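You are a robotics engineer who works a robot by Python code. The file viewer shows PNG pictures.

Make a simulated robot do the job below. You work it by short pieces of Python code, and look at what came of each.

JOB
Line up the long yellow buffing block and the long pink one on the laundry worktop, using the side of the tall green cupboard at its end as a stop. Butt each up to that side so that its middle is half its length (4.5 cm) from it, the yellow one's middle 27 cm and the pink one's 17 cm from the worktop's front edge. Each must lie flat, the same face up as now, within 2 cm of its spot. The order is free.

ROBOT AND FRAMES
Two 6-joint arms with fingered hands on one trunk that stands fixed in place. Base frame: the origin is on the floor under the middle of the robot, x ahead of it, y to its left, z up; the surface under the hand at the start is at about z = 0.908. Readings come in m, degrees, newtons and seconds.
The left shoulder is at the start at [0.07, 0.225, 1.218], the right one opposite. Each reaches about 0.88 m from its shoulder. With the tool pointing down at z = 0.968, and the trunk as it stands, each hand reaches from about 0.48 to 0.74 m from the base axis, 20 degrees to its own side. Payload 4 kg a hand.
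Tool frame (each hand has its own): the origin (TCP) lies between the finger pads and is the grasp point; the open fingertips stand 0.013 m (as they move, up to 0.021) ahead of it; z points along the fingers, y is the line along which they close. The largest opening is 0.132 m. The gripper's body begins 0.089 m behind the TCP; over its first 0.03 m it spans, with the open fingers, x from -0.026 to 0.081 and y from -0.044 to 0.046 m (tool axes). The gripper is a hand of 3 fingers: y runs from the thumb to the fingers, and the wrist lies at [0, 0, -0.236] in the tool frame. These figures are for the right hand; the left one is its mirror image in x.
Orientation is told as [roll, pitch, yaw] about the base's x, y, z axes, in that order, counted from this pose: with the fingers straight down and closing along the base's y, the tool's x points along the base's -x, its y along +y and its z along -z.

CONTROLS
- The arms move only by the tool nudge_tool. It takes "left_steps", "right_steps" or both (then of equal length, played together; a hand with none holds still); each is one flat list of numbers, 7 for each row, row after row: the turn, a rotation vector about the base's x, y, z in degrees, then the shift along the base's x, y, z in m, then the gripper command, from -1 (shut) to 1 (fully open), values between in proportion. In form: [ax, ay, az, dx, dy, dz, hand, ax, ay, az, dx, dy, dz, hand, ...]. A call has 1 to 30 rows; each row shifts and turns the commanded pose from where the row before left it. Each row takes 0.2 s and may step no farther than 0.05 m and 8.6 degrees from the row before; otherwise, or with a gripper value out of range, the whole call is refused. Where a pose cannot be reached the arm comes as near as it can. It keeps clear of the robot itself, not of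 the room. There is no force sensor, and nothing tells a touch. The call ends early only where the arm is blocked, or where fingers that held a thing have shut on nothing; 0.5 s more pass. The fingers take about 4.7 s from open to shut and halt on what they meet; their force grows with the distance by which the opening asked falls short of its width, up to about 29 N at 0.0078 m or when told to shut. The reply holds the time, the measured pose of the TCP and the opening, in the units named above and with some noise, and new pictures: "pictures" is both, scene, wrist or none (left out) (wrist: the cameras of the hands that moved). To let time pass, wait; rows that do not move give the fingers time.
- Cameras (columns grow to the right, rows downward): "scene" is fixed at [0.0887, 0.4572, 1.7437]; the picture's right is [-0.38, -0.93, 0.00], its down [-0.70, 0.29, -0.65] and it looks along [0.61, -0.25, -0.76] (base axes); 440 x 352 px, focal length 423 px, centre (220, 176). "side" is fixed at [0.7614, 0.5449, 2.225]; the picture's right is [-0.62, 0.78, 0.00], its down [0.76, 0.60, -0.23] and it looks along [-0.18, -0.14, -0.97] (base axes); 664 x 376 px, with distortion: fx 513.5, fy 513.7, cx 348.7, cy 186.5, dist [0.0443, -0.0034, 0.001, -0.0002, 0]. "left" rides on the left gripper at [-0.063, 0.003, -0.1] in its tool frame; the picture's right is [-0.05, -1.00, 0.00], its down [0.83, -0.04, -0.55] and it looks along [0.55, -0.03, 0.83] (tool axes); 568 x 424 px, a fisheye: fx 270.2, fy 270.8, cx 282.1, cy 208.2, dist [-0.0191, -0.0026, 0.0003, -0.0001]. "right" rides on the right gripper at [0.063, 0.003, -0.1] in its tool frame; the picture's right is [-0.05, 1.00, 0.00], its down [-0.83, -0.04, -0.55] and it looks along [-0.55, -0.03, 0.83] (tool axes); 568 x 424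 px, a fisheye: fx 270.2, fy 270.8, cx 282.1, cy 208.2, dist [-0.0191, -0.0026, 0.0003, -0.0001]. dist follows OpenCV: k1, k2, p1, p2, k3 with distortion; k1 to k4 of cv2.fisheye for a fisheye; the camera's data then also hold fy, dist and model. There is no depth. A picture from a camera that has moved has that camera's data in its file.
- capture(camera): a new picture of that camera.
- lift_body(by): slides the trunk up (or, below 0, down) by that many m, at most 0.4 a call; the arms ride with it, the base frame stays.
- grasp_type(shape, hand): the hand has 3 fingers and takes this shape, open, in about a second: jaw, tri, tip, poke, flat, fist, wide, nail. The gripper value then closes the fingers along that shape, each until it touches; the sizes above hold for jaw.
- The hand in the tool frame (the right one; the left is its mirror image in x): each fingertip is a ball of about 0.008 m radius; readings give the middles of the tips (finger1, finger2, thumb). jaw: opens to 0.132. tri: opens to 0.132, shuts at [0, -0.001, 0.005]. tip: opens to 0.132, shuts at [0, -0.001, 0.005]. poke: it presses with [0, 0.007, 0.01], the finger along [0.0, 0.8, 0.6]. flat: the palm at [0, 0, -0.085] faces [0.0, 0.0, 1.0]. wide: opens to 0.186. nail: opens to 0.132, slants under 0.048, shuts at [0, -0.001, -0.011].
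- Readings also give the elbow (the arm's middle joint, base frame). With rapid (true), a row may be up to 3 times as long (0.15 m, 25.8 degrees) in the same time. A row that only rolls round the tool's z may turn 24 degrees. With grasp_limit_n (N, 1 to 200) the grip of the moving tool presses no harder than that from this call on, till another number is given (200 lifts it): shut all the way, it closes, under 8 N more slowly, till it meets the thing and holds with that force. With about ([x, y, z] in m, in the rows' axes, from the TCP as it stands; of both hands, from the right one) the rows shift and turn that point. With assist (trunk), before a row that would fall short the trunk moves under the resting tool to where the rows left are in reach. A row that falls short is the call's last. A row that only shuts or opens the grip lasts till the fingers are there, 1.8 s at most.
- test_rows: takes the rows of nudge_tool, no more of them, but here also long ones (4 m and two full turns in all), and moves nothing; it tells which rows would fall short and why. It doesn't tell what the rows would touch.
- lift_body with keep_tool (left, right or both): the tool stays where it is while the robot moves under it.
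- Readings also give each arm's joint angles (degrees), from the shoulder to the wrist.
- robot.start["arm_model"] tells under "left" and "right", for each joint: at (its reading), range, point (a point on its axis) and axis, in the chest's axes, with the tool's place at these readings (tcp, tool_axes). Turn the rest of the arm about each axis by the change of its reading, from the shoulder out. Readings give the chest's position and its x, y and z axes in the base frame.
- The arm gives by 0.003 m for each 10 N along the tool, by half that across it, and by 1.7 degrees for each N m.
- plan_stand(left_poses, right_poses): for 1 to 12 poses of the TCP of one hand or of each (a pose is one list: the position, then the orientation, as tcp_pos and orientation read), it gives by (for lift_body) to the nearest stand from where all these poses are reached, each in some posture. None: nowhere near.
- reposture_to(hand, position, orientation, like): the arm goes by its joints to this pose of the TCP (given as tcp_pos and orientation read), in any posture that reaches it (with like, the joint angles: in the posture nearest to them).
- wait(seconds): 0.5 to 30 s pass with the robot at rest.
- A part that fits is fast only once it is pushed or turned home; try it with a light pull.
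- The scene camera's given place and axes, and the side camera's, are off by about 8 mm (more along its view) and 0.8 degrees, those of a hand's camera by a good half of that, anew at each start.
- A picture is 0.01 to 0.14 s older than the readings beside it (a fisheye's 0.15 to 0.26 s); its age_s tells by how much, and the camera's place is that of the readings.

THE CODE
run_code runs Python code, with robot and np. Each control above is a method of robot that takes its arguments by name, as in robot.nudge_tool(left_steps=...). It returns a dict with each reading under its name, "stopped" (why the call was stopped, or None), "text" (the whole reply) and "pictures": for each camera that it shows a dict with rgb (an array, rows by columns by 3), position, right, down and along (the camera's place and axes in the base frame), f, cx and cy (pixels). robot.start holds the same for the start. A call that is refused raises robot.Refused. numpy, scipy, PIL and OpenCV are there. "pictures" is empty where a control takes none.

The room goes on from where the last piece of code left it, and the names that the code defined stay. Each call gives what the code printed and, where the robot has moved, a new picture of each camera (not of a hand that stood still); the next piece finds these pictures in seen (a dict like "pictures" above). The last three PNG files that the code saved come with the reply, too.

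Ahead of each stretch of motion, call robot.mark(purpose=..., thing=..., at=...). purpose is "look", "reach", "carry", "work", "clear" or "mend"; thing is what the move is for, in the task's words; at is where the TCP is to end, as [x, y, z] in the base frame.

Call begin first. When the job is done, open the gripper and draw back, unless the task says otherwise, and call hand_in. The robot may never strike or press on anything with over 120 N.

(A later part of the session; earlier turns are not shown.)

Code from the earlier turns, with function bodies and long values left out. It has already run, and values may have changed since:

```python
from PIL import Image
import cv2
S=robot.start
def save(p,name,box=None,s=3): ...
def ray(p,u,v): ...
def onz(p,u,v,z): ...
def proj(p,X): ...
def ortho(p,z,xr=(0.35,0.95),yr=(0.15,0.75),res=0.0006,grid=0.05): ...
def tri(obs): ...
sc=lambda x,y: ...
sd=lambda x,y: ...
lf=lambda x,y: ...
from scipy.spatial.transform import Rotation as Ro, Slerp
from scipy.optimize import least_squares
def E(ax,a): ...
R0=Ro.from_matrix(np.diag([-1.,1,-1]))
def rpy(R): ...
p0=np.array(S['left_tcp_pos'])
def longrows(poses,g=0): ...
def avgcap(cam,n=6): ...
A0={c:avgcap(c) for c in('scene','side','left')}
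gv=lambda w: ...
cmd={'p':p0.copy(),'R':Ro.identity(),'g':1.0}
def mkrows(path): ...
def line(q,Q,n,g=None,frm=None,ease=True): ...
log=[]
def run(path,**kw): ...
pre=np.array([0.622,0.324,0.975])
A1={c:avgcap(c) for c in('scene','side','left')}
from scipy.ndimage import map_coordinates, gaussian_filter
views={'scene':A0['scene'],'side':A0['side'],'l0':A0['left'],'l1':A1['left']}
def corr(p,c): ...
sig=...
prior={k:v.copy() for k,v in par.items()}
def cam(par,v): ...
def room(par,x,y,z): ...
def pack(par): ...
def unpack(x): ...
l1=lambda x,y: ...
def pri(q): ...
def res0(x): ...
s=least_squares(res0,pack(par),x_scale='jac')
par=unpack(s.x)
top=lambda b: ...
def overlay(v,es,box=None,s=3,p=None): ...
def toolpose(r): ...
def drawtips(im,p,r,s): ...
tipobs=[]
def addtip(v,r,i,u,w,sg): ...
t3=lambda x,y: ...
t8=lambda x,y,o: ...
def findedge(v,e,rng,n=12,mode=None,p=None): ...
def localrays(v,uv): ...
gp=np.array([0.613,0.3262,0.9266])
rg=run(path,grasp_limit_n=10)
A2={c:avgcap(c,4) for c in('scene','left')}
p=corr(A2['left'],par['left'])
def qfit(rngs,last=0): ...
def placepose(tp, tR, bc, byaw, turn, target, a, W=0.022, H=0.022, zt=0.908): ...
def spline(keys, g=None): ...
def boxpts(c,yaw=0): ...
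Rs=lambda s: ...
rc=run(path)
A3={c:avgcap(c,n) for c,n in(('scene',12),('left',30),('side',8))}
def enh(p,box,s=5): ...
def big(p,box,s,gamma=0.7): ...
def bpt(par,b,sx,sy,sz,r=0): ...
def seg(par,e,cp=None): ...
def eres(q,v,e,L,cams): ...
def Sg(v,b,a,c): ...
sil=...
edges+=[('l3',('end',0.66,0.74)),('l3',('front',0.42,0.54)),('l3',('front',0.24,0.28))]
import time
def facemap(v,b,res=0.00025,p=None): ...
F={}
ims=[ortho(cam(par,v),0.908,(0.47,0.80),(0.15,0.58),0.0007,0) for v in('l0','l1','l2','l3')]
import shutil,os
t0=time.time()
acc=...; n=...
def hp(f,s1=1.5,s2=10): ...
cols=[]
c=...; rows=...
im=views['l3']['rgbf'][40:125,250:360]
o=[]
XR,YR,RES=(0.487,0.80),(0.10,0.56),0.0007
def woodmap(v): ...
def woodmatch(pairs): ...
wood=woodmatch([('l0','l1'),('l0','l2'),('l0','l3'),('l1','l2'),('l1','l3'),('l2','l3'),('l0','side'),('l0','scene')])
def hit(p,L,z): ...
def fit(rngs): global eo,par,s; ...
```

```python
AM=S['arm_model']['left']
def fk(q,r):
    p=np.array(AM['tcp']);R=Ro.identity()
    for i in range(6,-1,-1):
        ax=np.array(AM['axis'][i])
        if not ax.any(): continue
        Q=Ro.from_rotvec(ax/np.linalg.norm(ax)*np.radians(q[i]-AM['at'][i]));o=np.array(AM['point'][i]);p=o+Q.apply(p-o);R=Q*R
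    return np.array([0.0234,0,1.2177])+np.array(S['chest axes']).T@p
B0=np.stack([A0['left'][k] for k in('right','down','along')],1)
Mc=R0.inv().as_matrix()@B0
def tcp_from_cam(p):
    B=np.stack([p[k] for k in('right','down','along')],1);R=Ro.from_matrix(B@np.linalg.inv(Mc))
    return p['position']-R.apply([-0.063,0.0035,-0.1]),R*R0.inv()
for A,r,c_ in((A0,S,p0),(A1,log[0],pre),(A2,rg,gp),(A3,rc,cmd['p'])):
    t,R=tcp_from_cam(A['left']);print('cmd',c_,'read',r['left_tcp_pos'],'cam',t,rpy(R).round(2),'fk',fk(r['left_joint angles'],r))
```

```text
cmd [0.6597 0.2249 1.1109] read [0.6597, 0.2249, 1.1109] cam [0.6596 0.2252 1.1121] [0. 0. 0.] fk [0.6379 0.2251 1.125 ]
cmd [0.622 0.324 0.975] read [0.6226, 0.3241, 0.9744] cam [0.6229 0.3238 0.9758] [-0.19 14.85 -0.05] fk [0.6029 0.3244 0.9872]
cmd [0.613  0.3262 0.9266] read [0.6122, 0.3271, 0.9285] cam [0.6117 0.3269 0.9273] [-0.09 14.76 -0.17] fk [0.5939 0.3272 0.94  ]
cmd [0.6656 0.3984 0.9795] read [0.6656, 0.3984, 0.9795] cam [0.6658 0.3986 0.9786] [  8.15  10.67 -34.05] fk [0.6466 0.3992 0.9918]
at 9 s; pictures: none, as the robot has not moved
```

```python
def unwrap(v,b,x0,x1,plane,res=0.0001):
    p=cam(par,v);c=par[b];Rz=E('z',c[2]);W,H=par['dim3' if b=='Y3' else 'dim'];t=np.arange(-.02,.02,res);o=[]
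    for x in np.linspace(x0,x1,30):
        if plane=='top': X=np.stack([t*0+x,t,t*0+H],1)
        elif plane=='side-': X=np.stack([t*0+x,t*0-W/2,t+.011],1)
        elif plane=='side+': X=np.stack([t*0+x,t*0+W/2,t+.011],1)
        elif plane=='end': X=np.stack([t*0+.045,t*0+x,t+.011],1)
        uv=proj(p,Rz.apply(X)+[c[0],c[1],par['tab'][0]]);o.append(np.stack([map_coordinates(p['rgbf'][...,k],[uv[:,1],uv[:,0]],order=1) for k in range(3)],1))
    return t+(0 if plane=='top' else .011),np.mean(o,0)
def plot(t,y,title):
    im=np.full((290,800,3),255,np.uint8)
    for m in range(int(np.ceil(t[0]*1000)),int(t[-1]*1000)+1):
        u=int((m/1000-t[0])*20000);cv2.line(im,(u,0),(u,270),(170,170,170) if m%2==0 else (225,225,225),1)
        if m%2==0: cv2.putText(im,str(m),(u-8,284),0,.4,(0,0,0),1)
    for k,cl in enumerate([(255,0,0),(0,150,0),(0,0,255)]): cv2.polylines(im,[np.stack([(t-t[0])*20000,268-y[:,k]],1).astype(np.int32)],False,cl,1,cv2.LINE_AA)
    cv2.putText(im,title,(5,14),0,.5,(0,0,0),1);return im
L=[('l2','Y2',-.035,-.015,'top'),('l3','Y3',-.035,-.01,'top'),('l1','Y',-.01,.025,'top'),('l2','Y2',-.005,.005,'end'),('l2','P',-.03,.02,'side-'),('l2','P',-.03,.02,'top'),('l2','W',-.035,-.015,'side+'),('l3','W',-.035,-.02,'side+')]
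ims=[plot(*unwrap(*a),str(a)) for a in L]
Image.fromarray(np.vstack([np.hstack(ims[i:i+2]) for i in range(0,8,2)])).save('prof.png')
```

```text
at 9 s; pictures: prof.png
```

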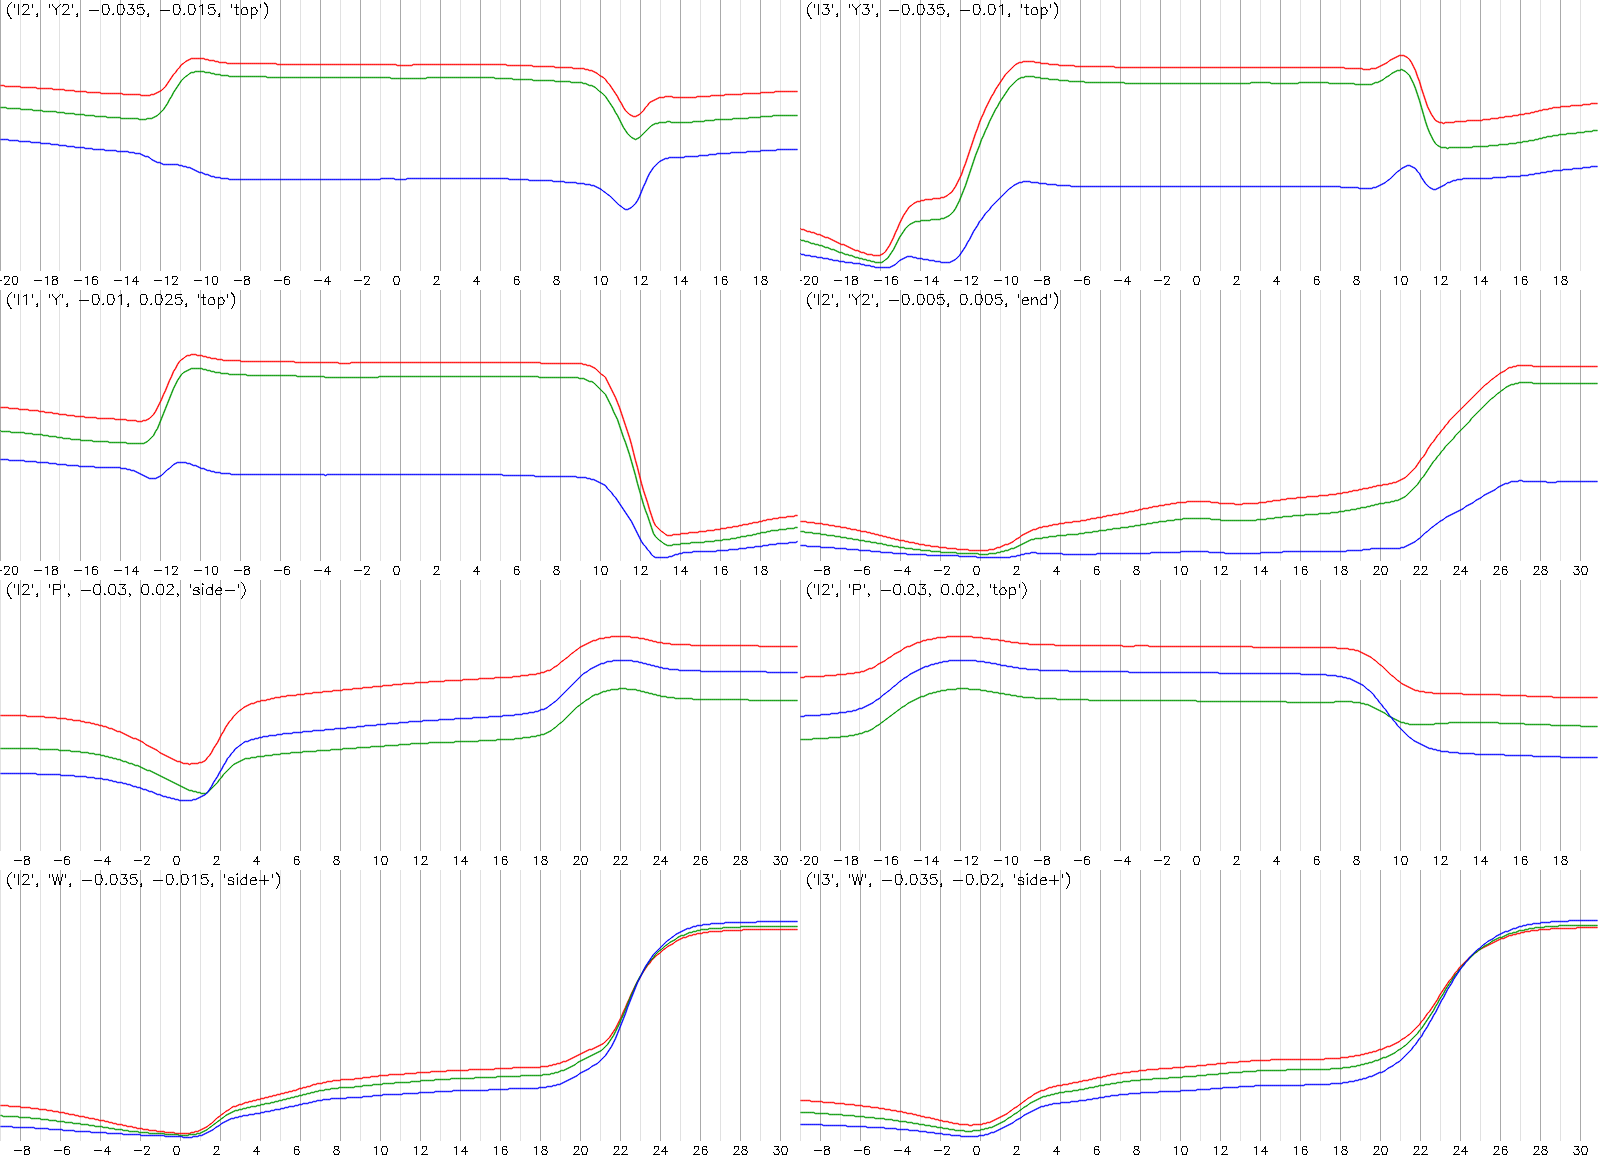

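```python
from scipy.ndimage import median_filter
def spk(p,box,s,gain):
    im=p['rgbf'][box[1]-10:box[3]+10,box[0]-10:box[2]+10] if box[0]>=10 and box[1]>=10 else np.pad(p['rgbf'],((10,10),(10,10),(0,0)),'edge')[box[1]:box[3]+20,box[0]:box[2]+20]
    g=gaussian_filter(im.mean(-1),0.8);h=(g-median_filter(g,9))[10:-10,10:-10]
    return cv2.resize(np.clip(128+h*gain,0,255).astype(np.uint8),None,fx=s,fy=s,interpolation=cv2.INTER_CUBIC)
Image.fromarray(np.hstack([spk(views['l2'],(245,95,330,270),5,120),spk(views['l1'],(250,60,315,235),5,120),spk(views['l2'],(5,55,110,230),5,120),spk(views['l1'],(55,30,135,205),5,120)])).save('a.png')
Image.fromarray(spk(views['l3'],(185,0,535,250),5,200)).save('b.png')
r=robot.capture(camera='left');print(r['taken'],r['pictures']['left']['age_s'],(r['pictures']['left']['rgb']-views['l3']['rgbf'])[75:90,290:320].std((0,1)))
```

```text
0.201 [0.7399 0.7522 0.7451]
at 9 s; pictures: a.png, b.png
```

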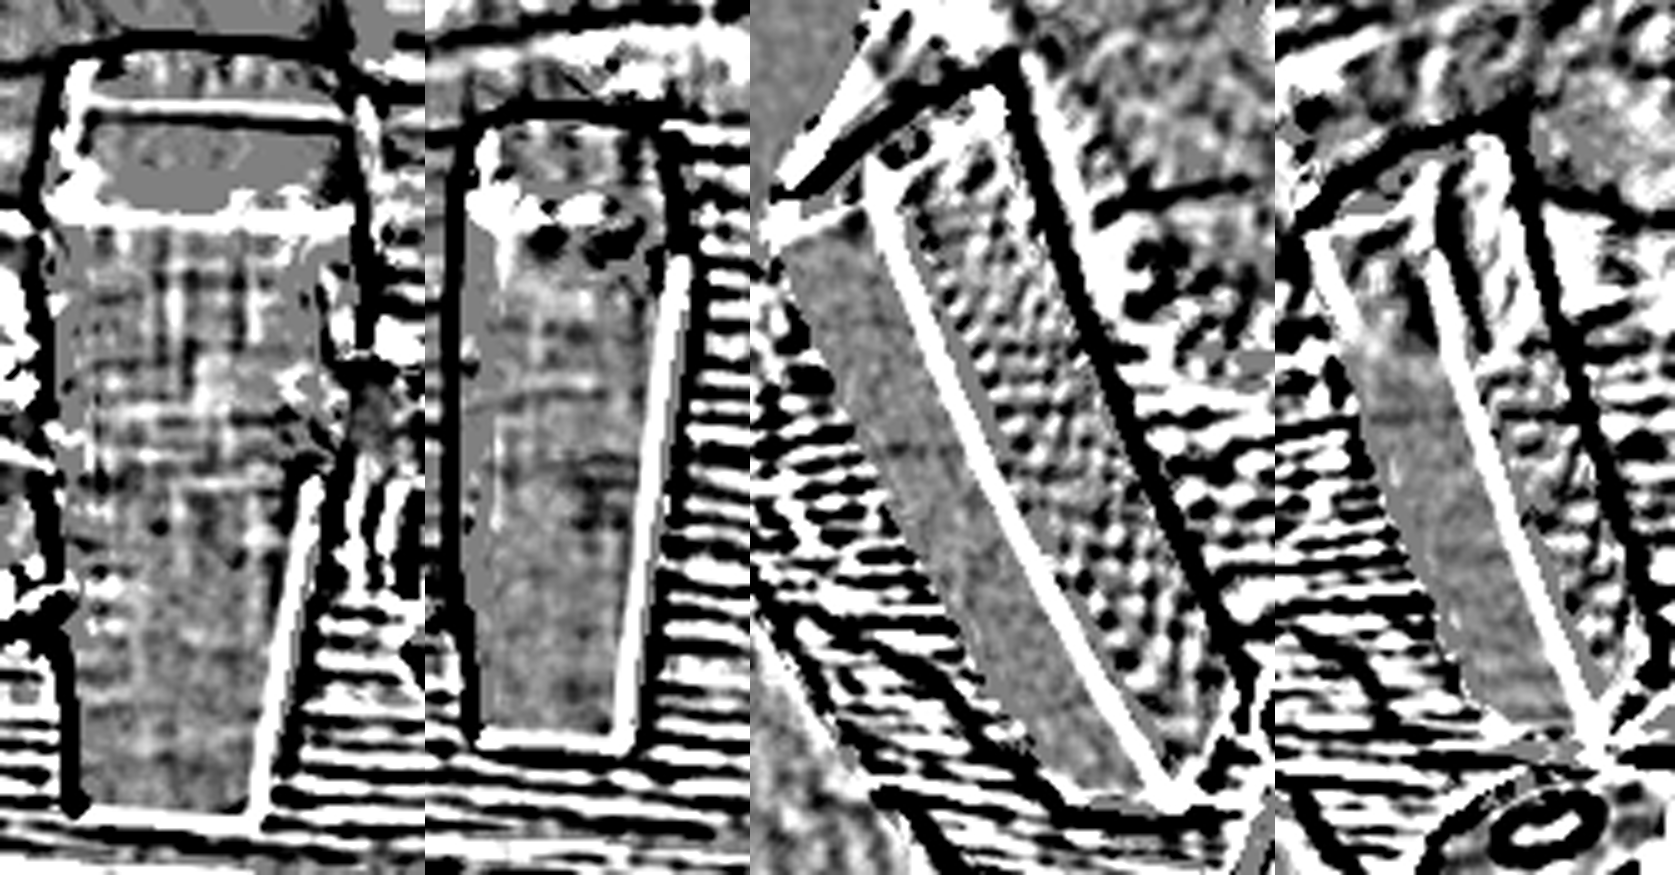

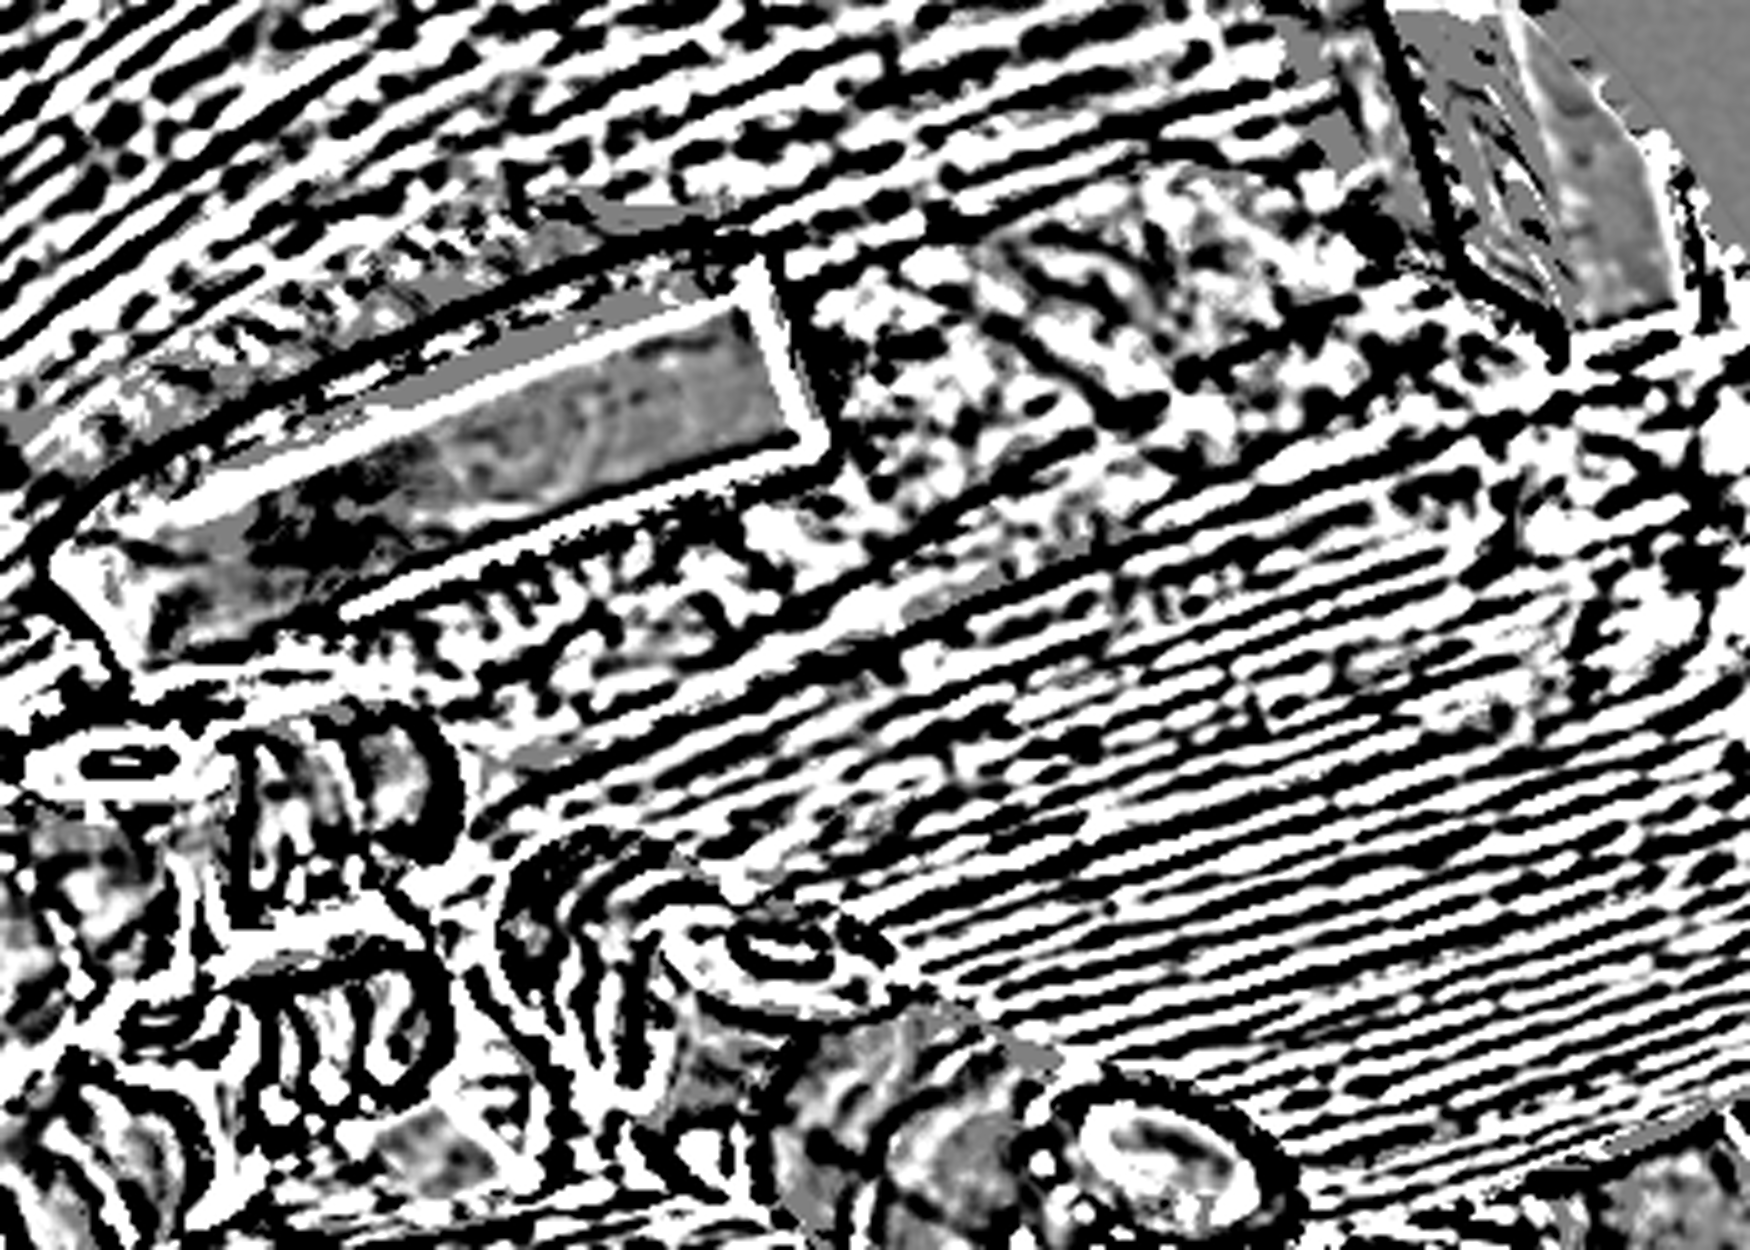

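```python
def intool(v,r,u,w,x):
    p=corr(views[v],par['left']);t,R=tcp_from_cam(views[v]);R=R*R0
    o,d=ray(p,u,w);o=R.inv().apply(o-t);d=R.inv().apply(d);return o+d*(x-o[0])/d[0]
for v,r,L in(('l1',log[0],[(169,152.5,-.021),(109.5,195,-.022),(383,194,-.009),(449,238,-.011)]),('l2',rg,[(197,151,-.021),(133.5,190,-.022),(356,188.5,-.009),(430,232,-.011)])):
    print(v,[intool(v,r,*a) for a in L])
def handcaps(w):
    # capsules (a,b,r) in the left tool frame for opening w
    s=(w-0.019)/(0.046-0.019);mix=lambda a,b:np.array(a)+(np.array(b)-np.array(a))*s
    g=lambda k:mix(J2[k],J1[k])
    caps=[]
    for x in(-.012,.012):
        P_=[np.array([x,w/2+.008,.005]),np.array([x,*g(0)]),np.array([x,*g(1)]),np.array([x,.032,-.089])]
        caps+=[(P_[0],P_[1],.008),(P_[1],P_[2],.0095),(P_[2],P_[3],.011)]
    P_=[np.array([0,-w/2-.009,.004]),np.array([0,*g(2)]),np.array([0,*g(3)]),np.array([0,-.032,-.089])]
    caps+=[(P_[0],P_[1],.008),(P_[1],P_[2],.0105),(P_[2],P_[3],.012)]
    return caps
J1=[intool('l1',log[0],*a)[1:] for a in[(169,152.5,-.021),(109.5,195,-.022),(383,194,-.009),(449,238,-.011)]]
J2=[intool('l2',rg,*a)[1:] for a in[(197,151,-.021),(133.5,190,-.022),(356,188.5,-.009),(430,232,-.011)]]
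def handpts(q,Q,w):
    caps=handcaps(w);X=np.vstack([np.linspace(a,b,12) for a,b,r in caps]);rr=np.repeat([c[2] for c in caps],12)
    return q+(Q*R0).apply(X),rr
def bdist(X,c):
    l=np.abs(E('z',-c[2]).apply(X-[c[0],c[1],0.919]))-[.045,.012,.011];return np.linalg.norm(np.maximum(l,0),axis=1)+np.minimum(l.max(1),0)
body=np.array([[x,y,z] for x in(-.028,.04) for y in(-.046,.046) for z in(-.089,-.138)]+[[-.083,y,z] for y in(-.02,.025) for z in(-.087,-.125)]+[[x,y,-.236] for x in(-.055,.055) for y in(-.055,.055)])
def report(q,Q,w,blocks):
    X,rr=handpts(q,Q,w);wr=q+(Q*R0).apply([0,0,-.236])
    return 'tipz %s low %.1f wall %.0f/%.0f reach %.3f '%(((X[[0,36,72],2]-.908)*1000).round(1),((X[:,2]-rr).min()-.908)*1000,(0.5825-(X[:,1]+rr).max())*1000,(0.5825-(q+(Q*R0).apply(body))[:,1].max())*1000,np.linalg.norm(wr-[.07,.225,1.218]))+' '.join('%s %.1f'%(k,(bdist(X,c)-rr).min()*1000) for k,c in blocks.items())
wC=0.039
def cagepose(c,dh,hth,ex=0.002,gap=0.0,low=0.0098):
    # thumb behind the end, camera-side finger on the near long side; dh: how much higher that finger is than the other
    caps=handcaps(wC);T=np.array([caps[0][0],caps[3][0],caps[6][0]]);Rb=E('z',c[2]-90)
    def f(x):
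        Q=Ro.from_rotvec(x[3:]);L=Rb.inv().apply(x[:3]+(Q*R0).apply(T)-[c[0],c[1],0.908])
        return np.array([L[2,0]-ex,L[2,1]+.053+gap,L[2,2]-hth,L[0,0]+.020+gap,L[0,2]-low-dh,L[1,2]-low])*1000
    x=least_squares(f,[c[0]-.01,c[1]-.03,.925,0,-.3,.5]).x;Q=Ro.from_rotvec(x[3:])
    return x[:3],Q,Rb.inv().apply(x[:3]+(Q*R0).apply(T)-[c[0],c[1],0.908])
Y0=par['Y3'].copy();Pk=par['P3'].copy();Wh=par['W'].copy()
K=[(Y0,.004,.011),([.715,.412,85.5],.005,.011),([.737,.433,88],.0065,.011),([.746,.475,90],.008,.012),([.7515,.5375,90],.0093,.0125)]
poses=[(cmd['p'],cmd['R'])]
for c,dh,ht in K:
    q,Q,L=cagepose(c,dh,ht);poses.append((q,Q));print(q,rpy(Q).round(1),(L[:2,:2]*1000).round(0).ravel(),report(q,Q,wC,{'Y':c,'P':Pk,'W':Wh}))
print(robot.test_rows(left_steps=longrows(poses+[(q+[0.001,.004,0],Q)]))['text'])
```

```text
l1 [array([-0.021 ,  0.044 , -0.0123]), array([-0.022 ,  0.051 , -0.0457]), array([-0.009 , -0.0402, -0.0157]), array([-0.011 , -0.0553, -0.0452])]
l2 [array([-0.021 ,  0.0329, -0.0109]), array([-0.022 ,  0.0439, -0.0425]), array([-0.009 , -0.0294, -0.0126]), array([-0.011 , -0.0487, -0.0421])]
[0.6731 0.3701 0.9239] [ 1.9 -9.6 27.4] [-20.  -0. -40. -14.] tipz [13.8  9.8 11. ] low 1.8 wall 157/162 reach 0.587 Y -0.0 P 27.5 W 50.1
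[0.6979 0.3831 0.9241] [  2.4 -12.   29.7] [-20.  -0. -39. -13.] tipz [14.8  9.8 11. ] low 1.8 wall 146/150 reach 0.607 Y -0.0 P 19.1 W 60.6
[0.721  0.4032 0.9244] [  3.2 -15.7  31.8] [-20.  -0. -39. -13.] tipz [16.3  9.8 11. ] low 1.8 wall 129/133 reach 0.622 Y 0.0 P 12.5 W 77.4
[0.7309 0.4446 0.9252] [  3.  -19.5  33.5] [-20.  -0. -39. -13.] tipz [17.8  9.8 12. ] low 1.8 wall 90/94 reach 0.629 Y 0.0 P 12.2 W 116.1
[0.7363 0.507  0.9256] [  3.2 -22.8  33.1] [-20.  -1. -39. -13.] tipz [19.1  9.8 12.5] low 1.8 wall 29/36 reach 0.641 Y 0.0 P 55.9 W 175.5
every row is in reach
left fingertips at the last pose, as now bent (base frame): [[0.741, 0.529, 0.926], [0.723, 0.516, 0.917], [0.744, 0.503, 0.921]]
at 9 s; pictures: scene, side
```

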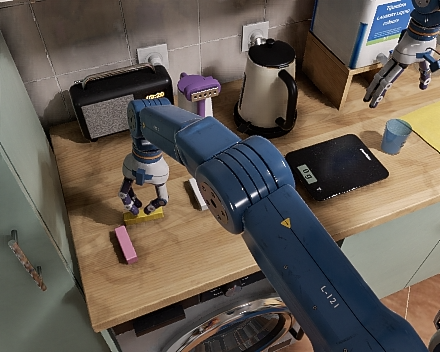

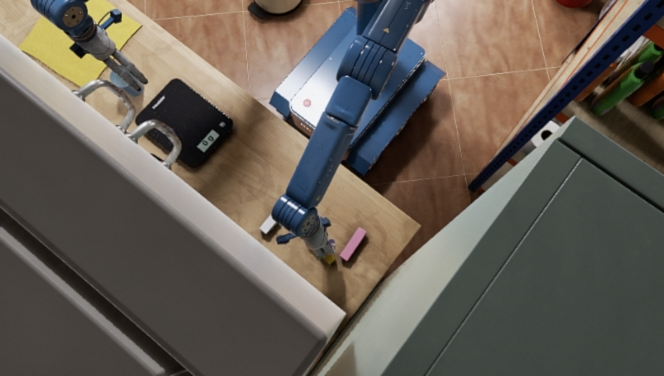

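```python
cmd['p']=np.array([0.6655,0.3983,0.9790]);cmd['R']=Ro.from_euler('xyz',[8.1,10.7,-34.1],degrees=True)
def run(path,**kw):
    r=robot.nudge_tool(left_steps=mkrows(path),**kw)
    cmd['p'],cmd['R'],cmd['g']=np.array(path[-1][0]),path[-1][1],path[-1][2]
    print('stopped',r['stopped'],'cmd',cmd['p'],rpy(cmd['R']))
    if r['stopped']: cmd['p']=np.array(r['left_tcp_pos']);cmd['R']=Ro.from_euler('xyz',r['left_orientation'],degrees=True)
    log.append(r);print('\n'.join(l for l in r['text'].split('\n') if not l.startswith('right')))
    return r
q0,Q0,_=cagepose(Y0,.004,.012,gap=0.005,low=0.011)
rv=(Q0*cmd['R'].inv()).as_rotvec();Rs=lambda s:Ro.from_rotvec(rv*s)*cmd['R']
path=spline([(1,cmd['p']+[0,-.002,0],Rs(.06)),(9,q0+[0,0.001,0.030],Rs(.95)),(13,q0,Q0)],gv(wC))
for q,Q,g in path: print(report(q,Q,wC,{'Y':Y0,'P':Pk,'W':Wh}))
t=robot.test_rows(left_steps=mkrows(path))['text'];print(t);assert t.startswith('every')
for q,Q,g in path:
    X,rr=handpts(q,Q,wC);assert min((bdist(X,c)-rr).min() for c in(Y0,Pk,Wh))>0.003
robot.mark(purpose='mend',thing='long yellow buffing block',at=q0.tolist())
r4=run(path)
A4={c:avgcap(c,4) for c in('scene','left')}
t_,R_=tcp_from_cam(A4['left']);print('cam tcp',t_,rpy(R_))
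p=corr(A4['left'],par['left']);im=overlay(None,top('Y3')+top('P3')+top('W'),s=3,p=p);drawtips(im,p,r4,3)
Image.fromarray(im[0:1000]).save('left.png')
save(A4['scene'],'scene.png',(80,140,240,280),6)
```

```text
tipz [68.1 72.1 63. ] low 55.0 wall 137/146 reach 0.623 Y 38.1 P 46.1 W 100.2
tipz [68.2 71.3 62.2] low 54.2 wall 138/149 reach 0.621 Y 37.8 P 46.5 W 95.5
tipz [67.3 69.2 60.6] low 52.6 wall 141/155 reach 0.617 Y 34.1 P 46.7 W 89.5
tipz [65.4 66.1 58.3] low 50.3 wall 145/162 reach 0.612 Y 29.8 P 47.3 W 83.5
tipz [62.6 61.9 55.7] low 47.7 wall 150/169 reach 0.606 Y 26.2 P 48.8 W 77.8
tipz [58.9 57.  52.7] low 44.7 wall 153/170 reach 0.599 Y 23.8 P 49.4 W 72.9
tipz [54.6 51.8 49.4] low 41.4 wall 158/172 reach 0.593 Y 21.5 P 49.6 W 68.9
tipz [49.9 46.5 45.7] low 37.7 wall 162/168 reach 0.588 Y 18.8 P 49.6 W 65.6
tipz [45.2 41.6 41.6] low 33.6 wall 164/166 reach 0.586 Y 15.5 P 48.5 W 63.1
tipz [39.6 35.8 36.2] low 27.8 wall 164/165 reach 0.585 Y 11.3 P 45.3 W 60.3
tipz [32.3 28.4 29.1] low 20.4 wall 165/165 reach 0.585 Y 6.8 P 41.3 W 56.8
tipz [23.9 19.9 20.9] low 11.9 wall 166/164 reach 0.585 Y 5.0 P 37.6 W 52.6
tipz [15. 11. 12.] low 3.0 wall 166/164 reach 0.585 Y 5.0 P 34.8 W 47.1
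Traceback (most recent call last):
  File "code22", line 13, in <module>
    t=robot.test_rows(left_steps=mkrows(path))['text'];print(t);assert t.startswith('every')
                                 ~~~~~~^^^^^^
  File "code4", line 15, in mkrows
    assert np.linalg.norm(rv)<8.6 and np.linalg.norm(d)<0.05,(rv,d)
           ^^^^^^^^^^^^^^^^^^^^^^^^^^^^^^^^^^^^^^^^^^^^^^^^^
AssertionError: (array([-0.9262, -2.9777,  9.2181]), array([ 0.0007, -0.005 , -0.0024]))
at 9 s; pictures: none, as the robot has not moved
```

```python
path=spline([(1,cmd['p']+[0,-.002,0],Rs(.06)),(5,np.array([0.6675,0.381,0.973]),Rs(.48)),(9,q0+[0,0.002,0.032],Rs(.89)),(12,q0+[0,0,.008],Rs(.995)),(14,q0,Q0)],gv(wC))
t=robot.test_rows(left_steps=mkrows(path))['text'];print(t);assert t.startswith('every')
for q,Q,g in path:
    X,rr=handpts(q,Q,wC);assert min((bdist(X,c)-rr).min() for c in(Y0,Pk,Wh))>0.003
robot.mark(purpose='mend',thing='long yellow buffing block',at=q0.tolist())
r4=run(path)
A4={c:avgcap(c,4) for c in('scene','left')}
t_,R_=tcp_from_cam(A4['left']);print('cam tcp',t_,rpy(R_))
p=corr(A4['left'],par['left']);im=overlay(None,top('Y3')+top('P3')+top('W'),s=3,p=p);drawtips(im,p,r4,3)
Image.fromarray(im[0:1000]).save('left.png')
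save(A4['scene'],'scene.png',(80,140,240,280),6)
```

```text
every row is in reach
left fingertips at the last pose, as now bent (base frame): [[0.674, 0.381, 0.923], [0.654, 0.368, 0.918], [0.676, 0.356, 0.921]]
stopped None cmd [0.6702 0.3637 0.925 ] [ 2.0606 -9.5941 32.8836]
time: 12.7
left_tcp_pos: [0.6685, 0.3644, 0.9254]
left_orientation: [2.5, -9.6, 33.0]
left_grip_width: 0.0386
left_shape: jaw
left_fingertips: [[-0.0128, 0.0273, 0.0064], [0.0118, 0.0265, 0.0053], [0.0006, -0.0287, 0.0044]]
left_joint angles: [119.7, 13.5, 0.0, 68.5, -18.1, -42.7, 123.4]
left_elbow: [0.3575, 0.3007, 1.346]
left joints allow a turn about the tool's z of: [290.0, -50.0]
trunk travel left (down, up): [-0.751, 0.089]
chest position: [0.0231, -0.0005, 1.2178]
chest axes: [[0.9998, 0.0, -0.0191], [0.0, 1.0, 0.0001], [0.0191, -0.0001, 0.9998]]
cam tcp [0.6697 0.3643 0.9243] [ 2.5264 -9.7531 33.0068]
at 13 s; pictures: scene, left, side, left.png, scene.png
```

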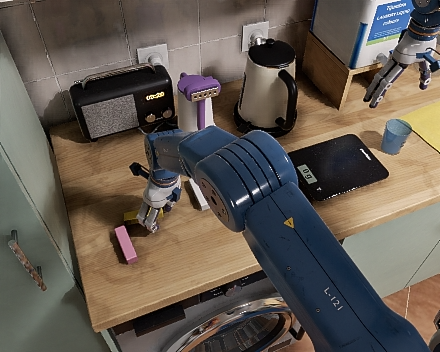

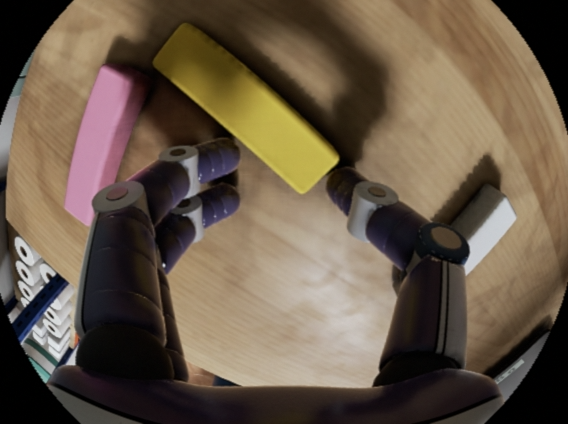

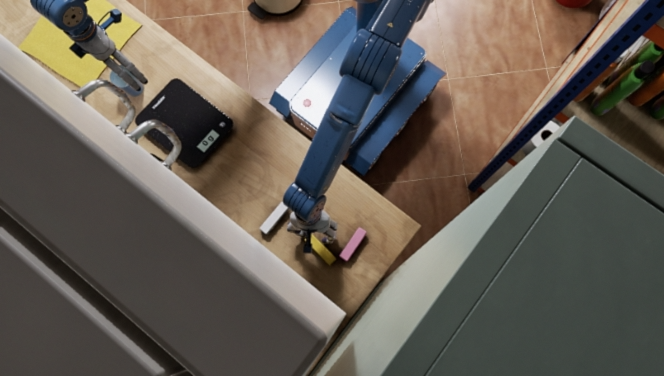

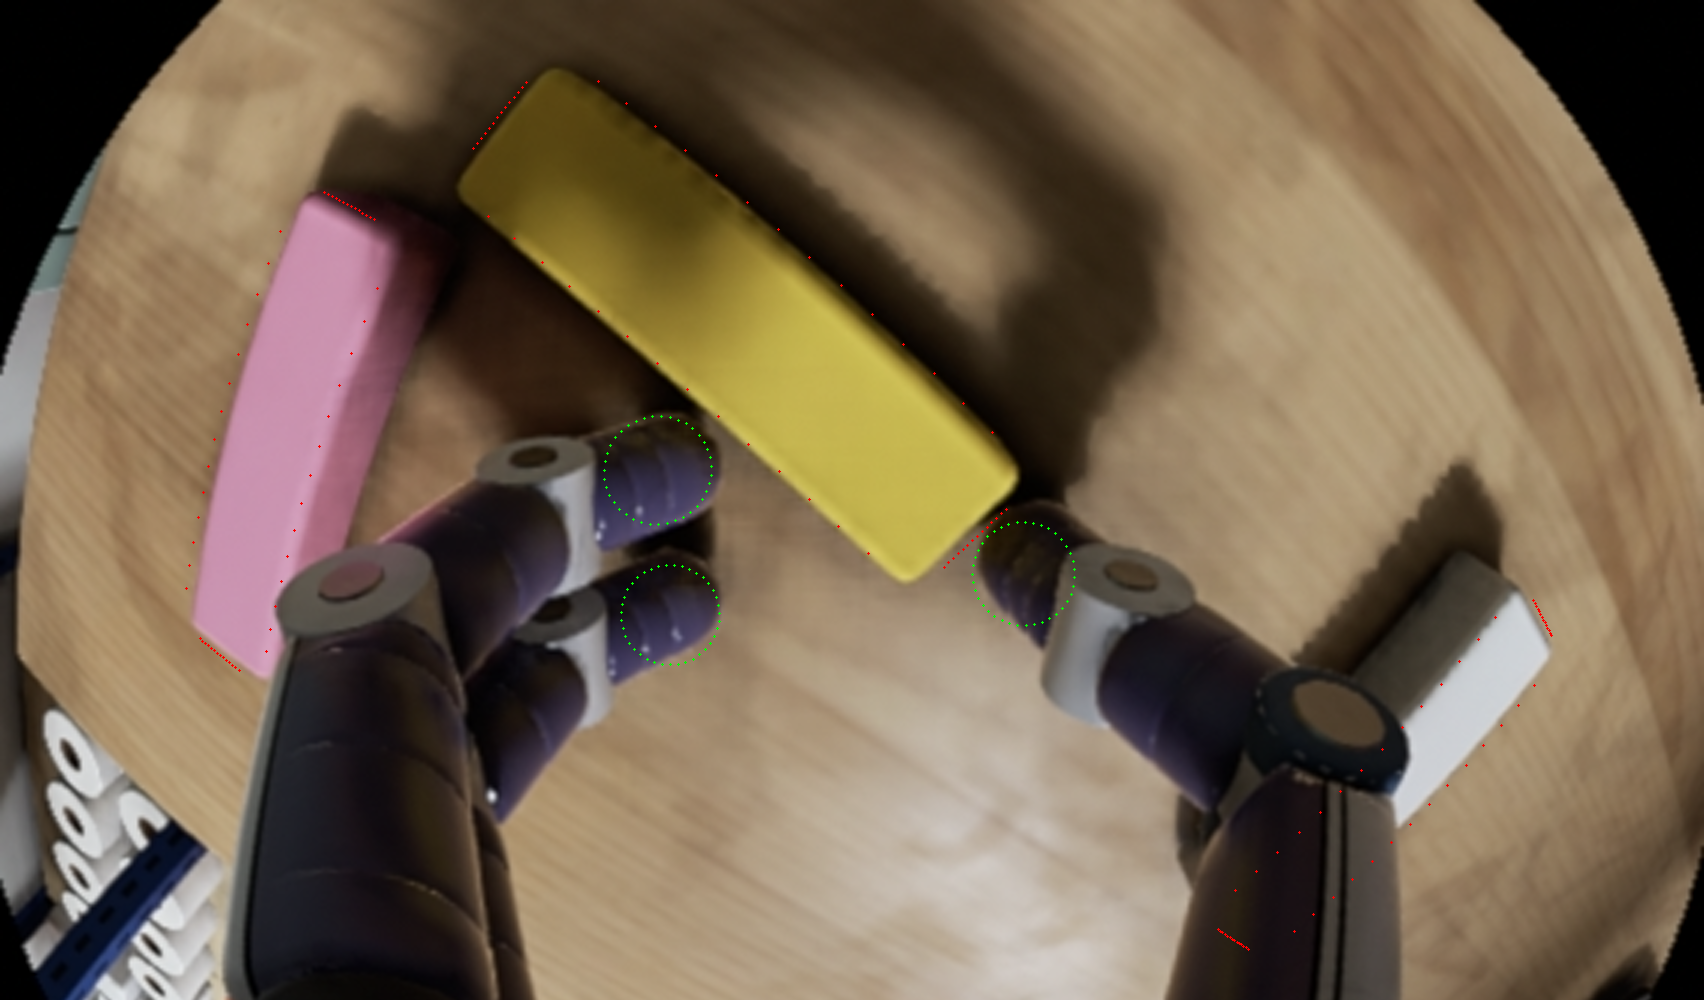

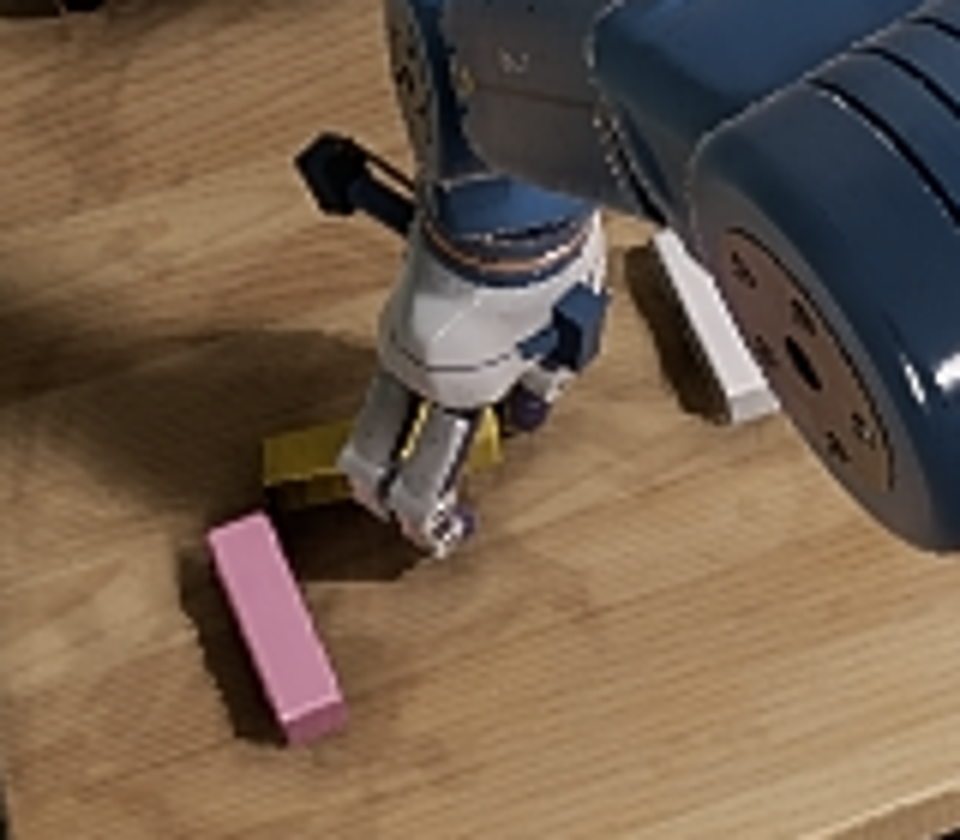

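```python
def addview(v,p):
    views[v]=p;par[v]=np.zeros(6);prior[v]=np.zeros(6);sig[v]=[.0008]*3+[.15]*3
def truetcp(v):
    a=corr(views[v],par['left']);b=cam(par,v);Ba=np.stack([a['right'],a['down'],a['along']],1);Bb=np.stack([b['right'],b['down'],b['along']],1)
    t,R=tcp_from_cam(views[v]);D=Bb@np.linalg.inv(Ba)
    return b['position']+D@(t-a['position']),Ro.from_matrix(D)*R
addview('l4',A4['left'])
sil+=[Sg('l4','Y3',(-.8,1,1),(.8,1,1)),Sg('l4','Y3',(-.8,-1,1),(.8,-1,1)),Sg('l4','Y3',(-1,-.7,1),(-1,.7,1)),Sg('l4','Y3',(1,-.7,1),(1,.7,1)),
Sg('l4','P3',(-.8,1,1),(.8,1,1)),Sg('l4','P3',(-.5,-1,0),(.3,-1,0)),Sg('l4','P3',(-1,-.6,1),(-1,.7,1)),Sg('l4','W',(1,-.7,1),(1,.7,1)),Sg('l4','W',(0,-1,1),(.8,-1,1)),Sg('l4','W',(1,1,.2),(1,1,.8))]
edges+=[('l4',('end',0.50,0.62)),('l4',('front',0.40,0.55))]
edges=[e for e in edges if e!=('l3',('end',0.66,0.74))]+[('l3',('end',0.69,0.77))]
sig['l3']=[.002]*3+[.5]*3
qfit([3,2,1.5],10)
t,R=truetcp('l4');print(t,rpy(R),report(t,R,wC,{'Y':par['Y3']}))
Image.fromarray(overlay('l4',[e for w,e in edges+sil if w=='l4'])[:1000]).save('l4.png')
Image.fromarray(plot(*unwrap('l4','Y3',-.035,-.01,'top'),'l4')).save('prof.png')
```

```text
scene [-0.0024  0.0032  0.0141 -0.5262  0.4646  0.109 ] +- [0.0019 0.0012 0.0016 0.0672 0.1201 0.111 ]
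side [ 0.0046  0.001  -0.0021  0.0558 -0.0524  0.2812] +- [0.0026 0.0023 0.0021 0.1004 0.1135 0.1421]
left [ 0.0006  0.0056 -0.0003  0.0009  0.0974 -0.1492] +- [0.0004 0.0003 0.0005 0.0825 0.1115 0.1187]
l0 [0.0003 0.0004 0.     0.1674 0.0223 0.0054] +- [0.0004 0.0004 0.0004 0.0818 0.0756 0.0759]
l1 [-0.0006 -0.0005  0.0008 -0.0547  0.0865  0.0639] +- [0.0004 0.0004 0.0004 0.082  0.0805 0.0726]
Y [ 0.599   0.3258 -0.0586] +- [0.0005 0.0004 0.2965]
P [ 0.6282  0.4541 -0.1593] +- [0.0006 0.0005 0.2899]
W [ 0.7008  0.2551 -0.2993] +- [0.0004 0.0004 0.2932]
dim [0.0237 0.0222] +- [0.0001 0.0002]
tab [ 0.9073  0.4813  0.5632 -0.1799] +- [0.0006 0.0008 0.0007 0.1505]
cup [0.6183 0.5819 0.6011 0.    ] +- [0.0007 0.0008 0.0008 0.0008]
l2 [ 0.0001 -0.0003 -0.0008 -0.0209 -0.089  -0.1417] +- [0.0004 0.0004 0.0004 0.0818 0.0822 0.0721]
l3 [ 0.0012  0.0004  0.0008 -0.1089  0.9802 -0.4162] +- [0.0005 0.0005 0.0004 0.1014 0.0939 0.079 ]
Y3 [ 0.6907  0.3984 83.1744] +- [0.0005 0.0004 0.2289]
P3 [0.6285 0.4561 3.289 ] +- [0.0006 0.0005 0.3291]
Y2 [0.5983 0.3259 0.0197] +- [0.0005 0.0004 0.3336]
dim3 [0.0243 0.0226] +- [0.0001 0.0004]
r [0.0031] +- [0.0003]
l4 [ 0.0006  0.0001 -0.0006 -0.0288 -0.0708 -0.0442] +- [0.0004 0.0004 0.0004 0.1183 0.0884 0.0922]
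l4 ('s', 'Y3', (-0.8, 1, 1), (0.8, 1, 1), 'l4') -0.12 0.26
l4 ('s', 'Y3', (-0.8, -1, 1), (0.8, -1, 1), 'l4') 0.08 0.95
l4 ('s', 'Y3', (-1, -0.7, 1), (-1, 0.7, 1), 'l4') 0.05 0.12
l4 ('s', 'Y3', (1, -0.7, 1), (1, 0.7, 1), 'l4') 0.10 0.04
l4 ('s', 'P3', (-0.8, 1, 1), (0.8, 1, 1), 'l4') 0.40 0.26
l4 ('s', 'P3', (-0.5, -1, 0), (0.3, -1, 0), 'l4') -0.17 0.20
l4 ('s', 'P3', (-1, -0.6, 1), (-1, 0.7, 1), 'l4') -0.13 0.14
l4 ('s', 'W', (1, -0.7, 1), (1, 0.7, 1), 'l4') -0.97 0.04
l4 ('s', 'W', (0, -1, 1), (0.8, -1, 1), 'l4') 0.26 0.07
l4 ('s', 'W', (1, 1, 0.2), (1, 1, 0.8), 'l4') -0.60 0.43

[0.6701 0.3639 0.9249] [ 2.6083 -9.7197 33.0056] tipz [15.2 11.2 11.7] low 3.2 wall 166/164 reach 0.586 Y 4.5
at 13 s; pictures: l4.png, prof.png
```

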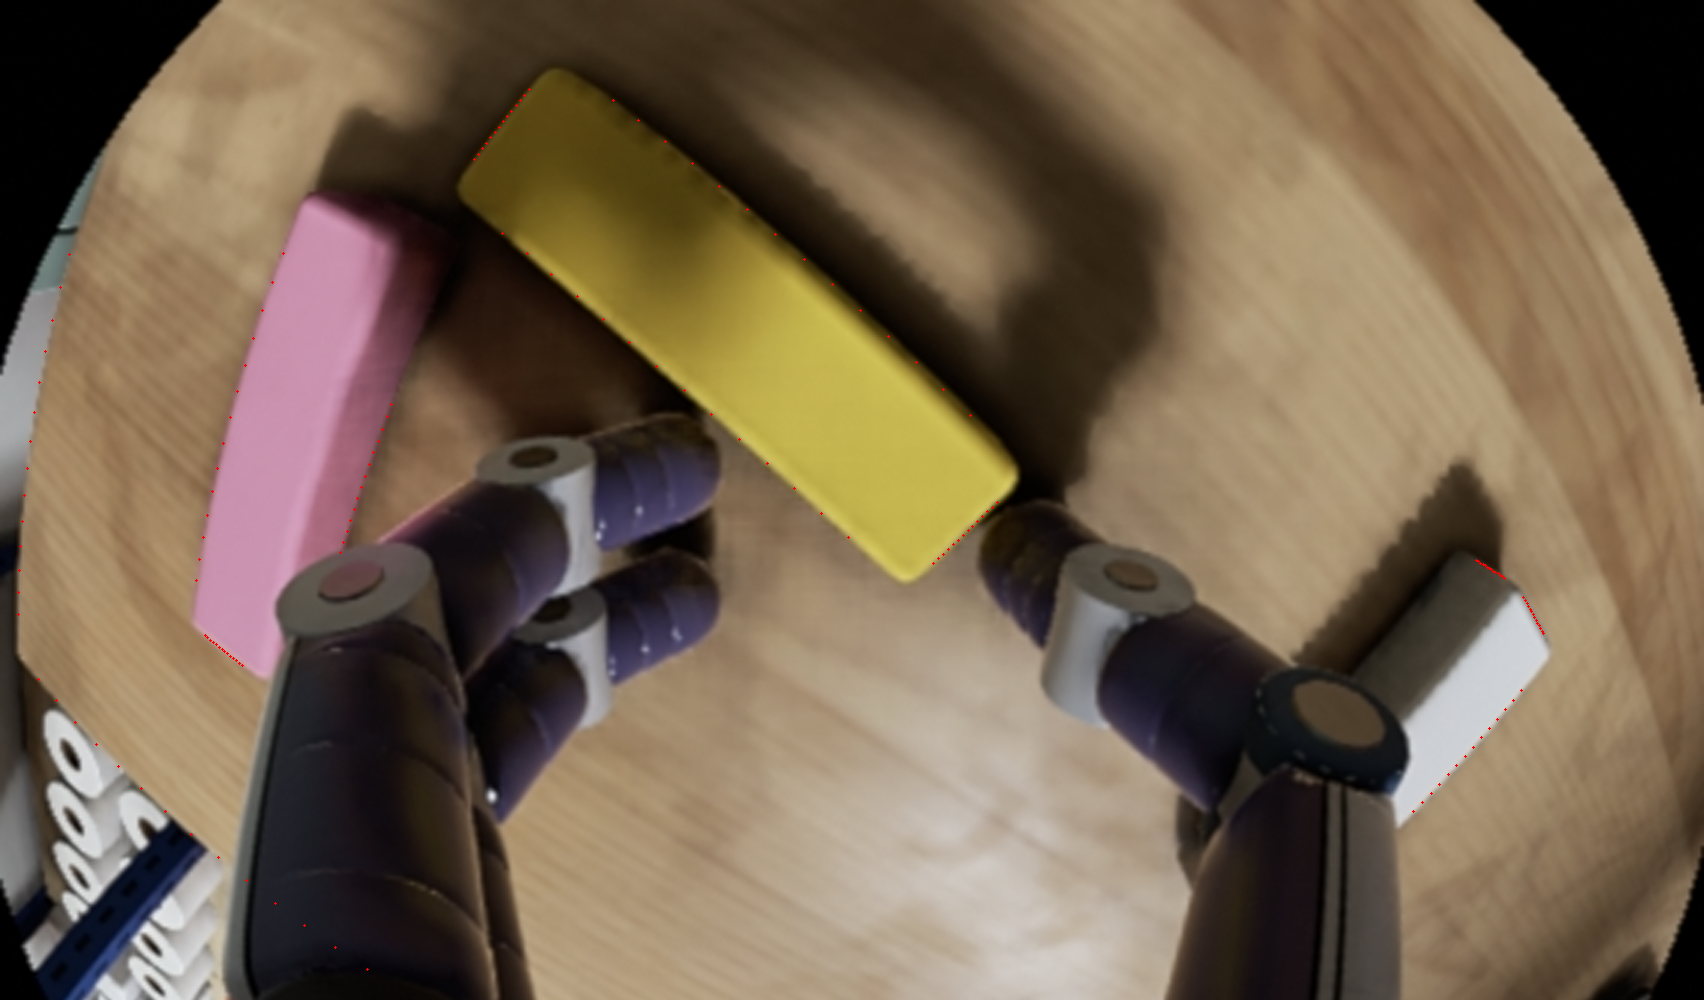

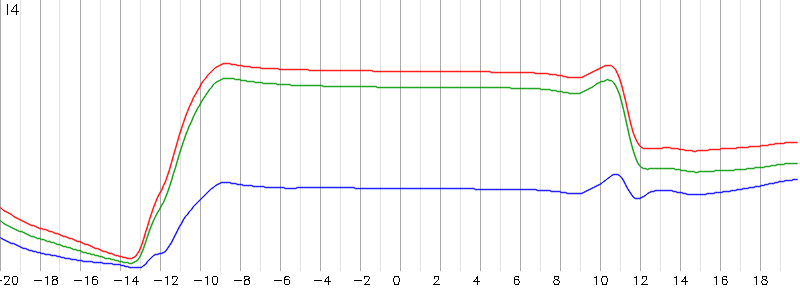

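```python
Y0=par['Y3'].copy();Pk=par['P3'].copy();low=0.0095
K=[(3,Y0,.004,.011),(8,[.715,.413,85.5],.005,.011),(13,[.736,.436,88],.0065,.011),(20,[.7455,.480,90],.008,.011)]
keys=[(n,)+cagepose(c,dh,ht,low=low)[:2] for n,c,dh,ht in K]
path=spline(keys)
print(min((bdist(handpts(q,Q,wC)[0],Pk)-handpts(q,Q,wC)[1]).min() for q,Q,g in path))
t=robot.test_rows(left_steps=mkrows(path))['text'];print(t);assert t.startswith('every')
robot.mark(purpose='work',thing='long yellow buffing block',at=cagepose([.7515,.537,90],.0095,.011,low=low)[0].tolist())
r5=run(path)
A5={c:avgcap(c,4) for c in('scene','left')}
t_,R_=tcp_from_cam(A5['left']);print('cam tcp',t_,rpy(R_))
def addblock(k,c): par[k]=np.array(c,float);prior[k]=par[k].copy();sig[k]=[.02,.02,10]
addblock('Y5',K[-1][1]);addview('l5',A5['left'])
im=overlay('l5',top('Y5')+top('P3')+[('end',.5,.9),('seam',.9,1.05)],s=3)
Image.fromarray(im[0:1000]).save('left.png')
save(A5['scene'],'scene.png',(40,130,200,280),6)
```

```text
0.007062330746668429
every row is in reach
left fingertips at the last pose, as now bent (base frame): [[0.726, 0.48, 0.925], [0.707, 0.467, 0.917], [0.748, 0.427, 0.919]]
stopped None cmd [0.7304 0.4495 0.9245] [  3.7366 -19.4712  33.3018]
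time: 17.1
left_tcp_pos: [0.7303, 0.4501, 0.9238]
left_orientation: [4.2, -19.5, 33.3]
left_grip_width: 0.0388
left_shape: jaw
left_fingertips: [[-0.0128, 0.0273, 0.0064], [0.0118, 0.0265, 0.0053], [0.0006, -0.0287, 0.0044]]
left_joint angles: [109.1, 17.5, 0.0, 47.8, -21.4, -43.5, 120.0]
left_elbow: [0.372, 0.3216, 1.2898]
left joints allow a turn about the tool's z of: [290.0, -50.0]
trunk travel left (down, up): [-0.751, 0.089]
chest position: [0.023, -0.0005, 1.2179]
chest axes: [[0.9998, 0.0, -0.019], [0.0, 1.0, 0.0001], [0.019, -0.0001, 0.9998]]
cam tcp [0.7307 0.45   0.9262] [  4.2509 -19.5777  33.2386]
at 17 s; pictures: scene, left, side, left.png, scene.png
```

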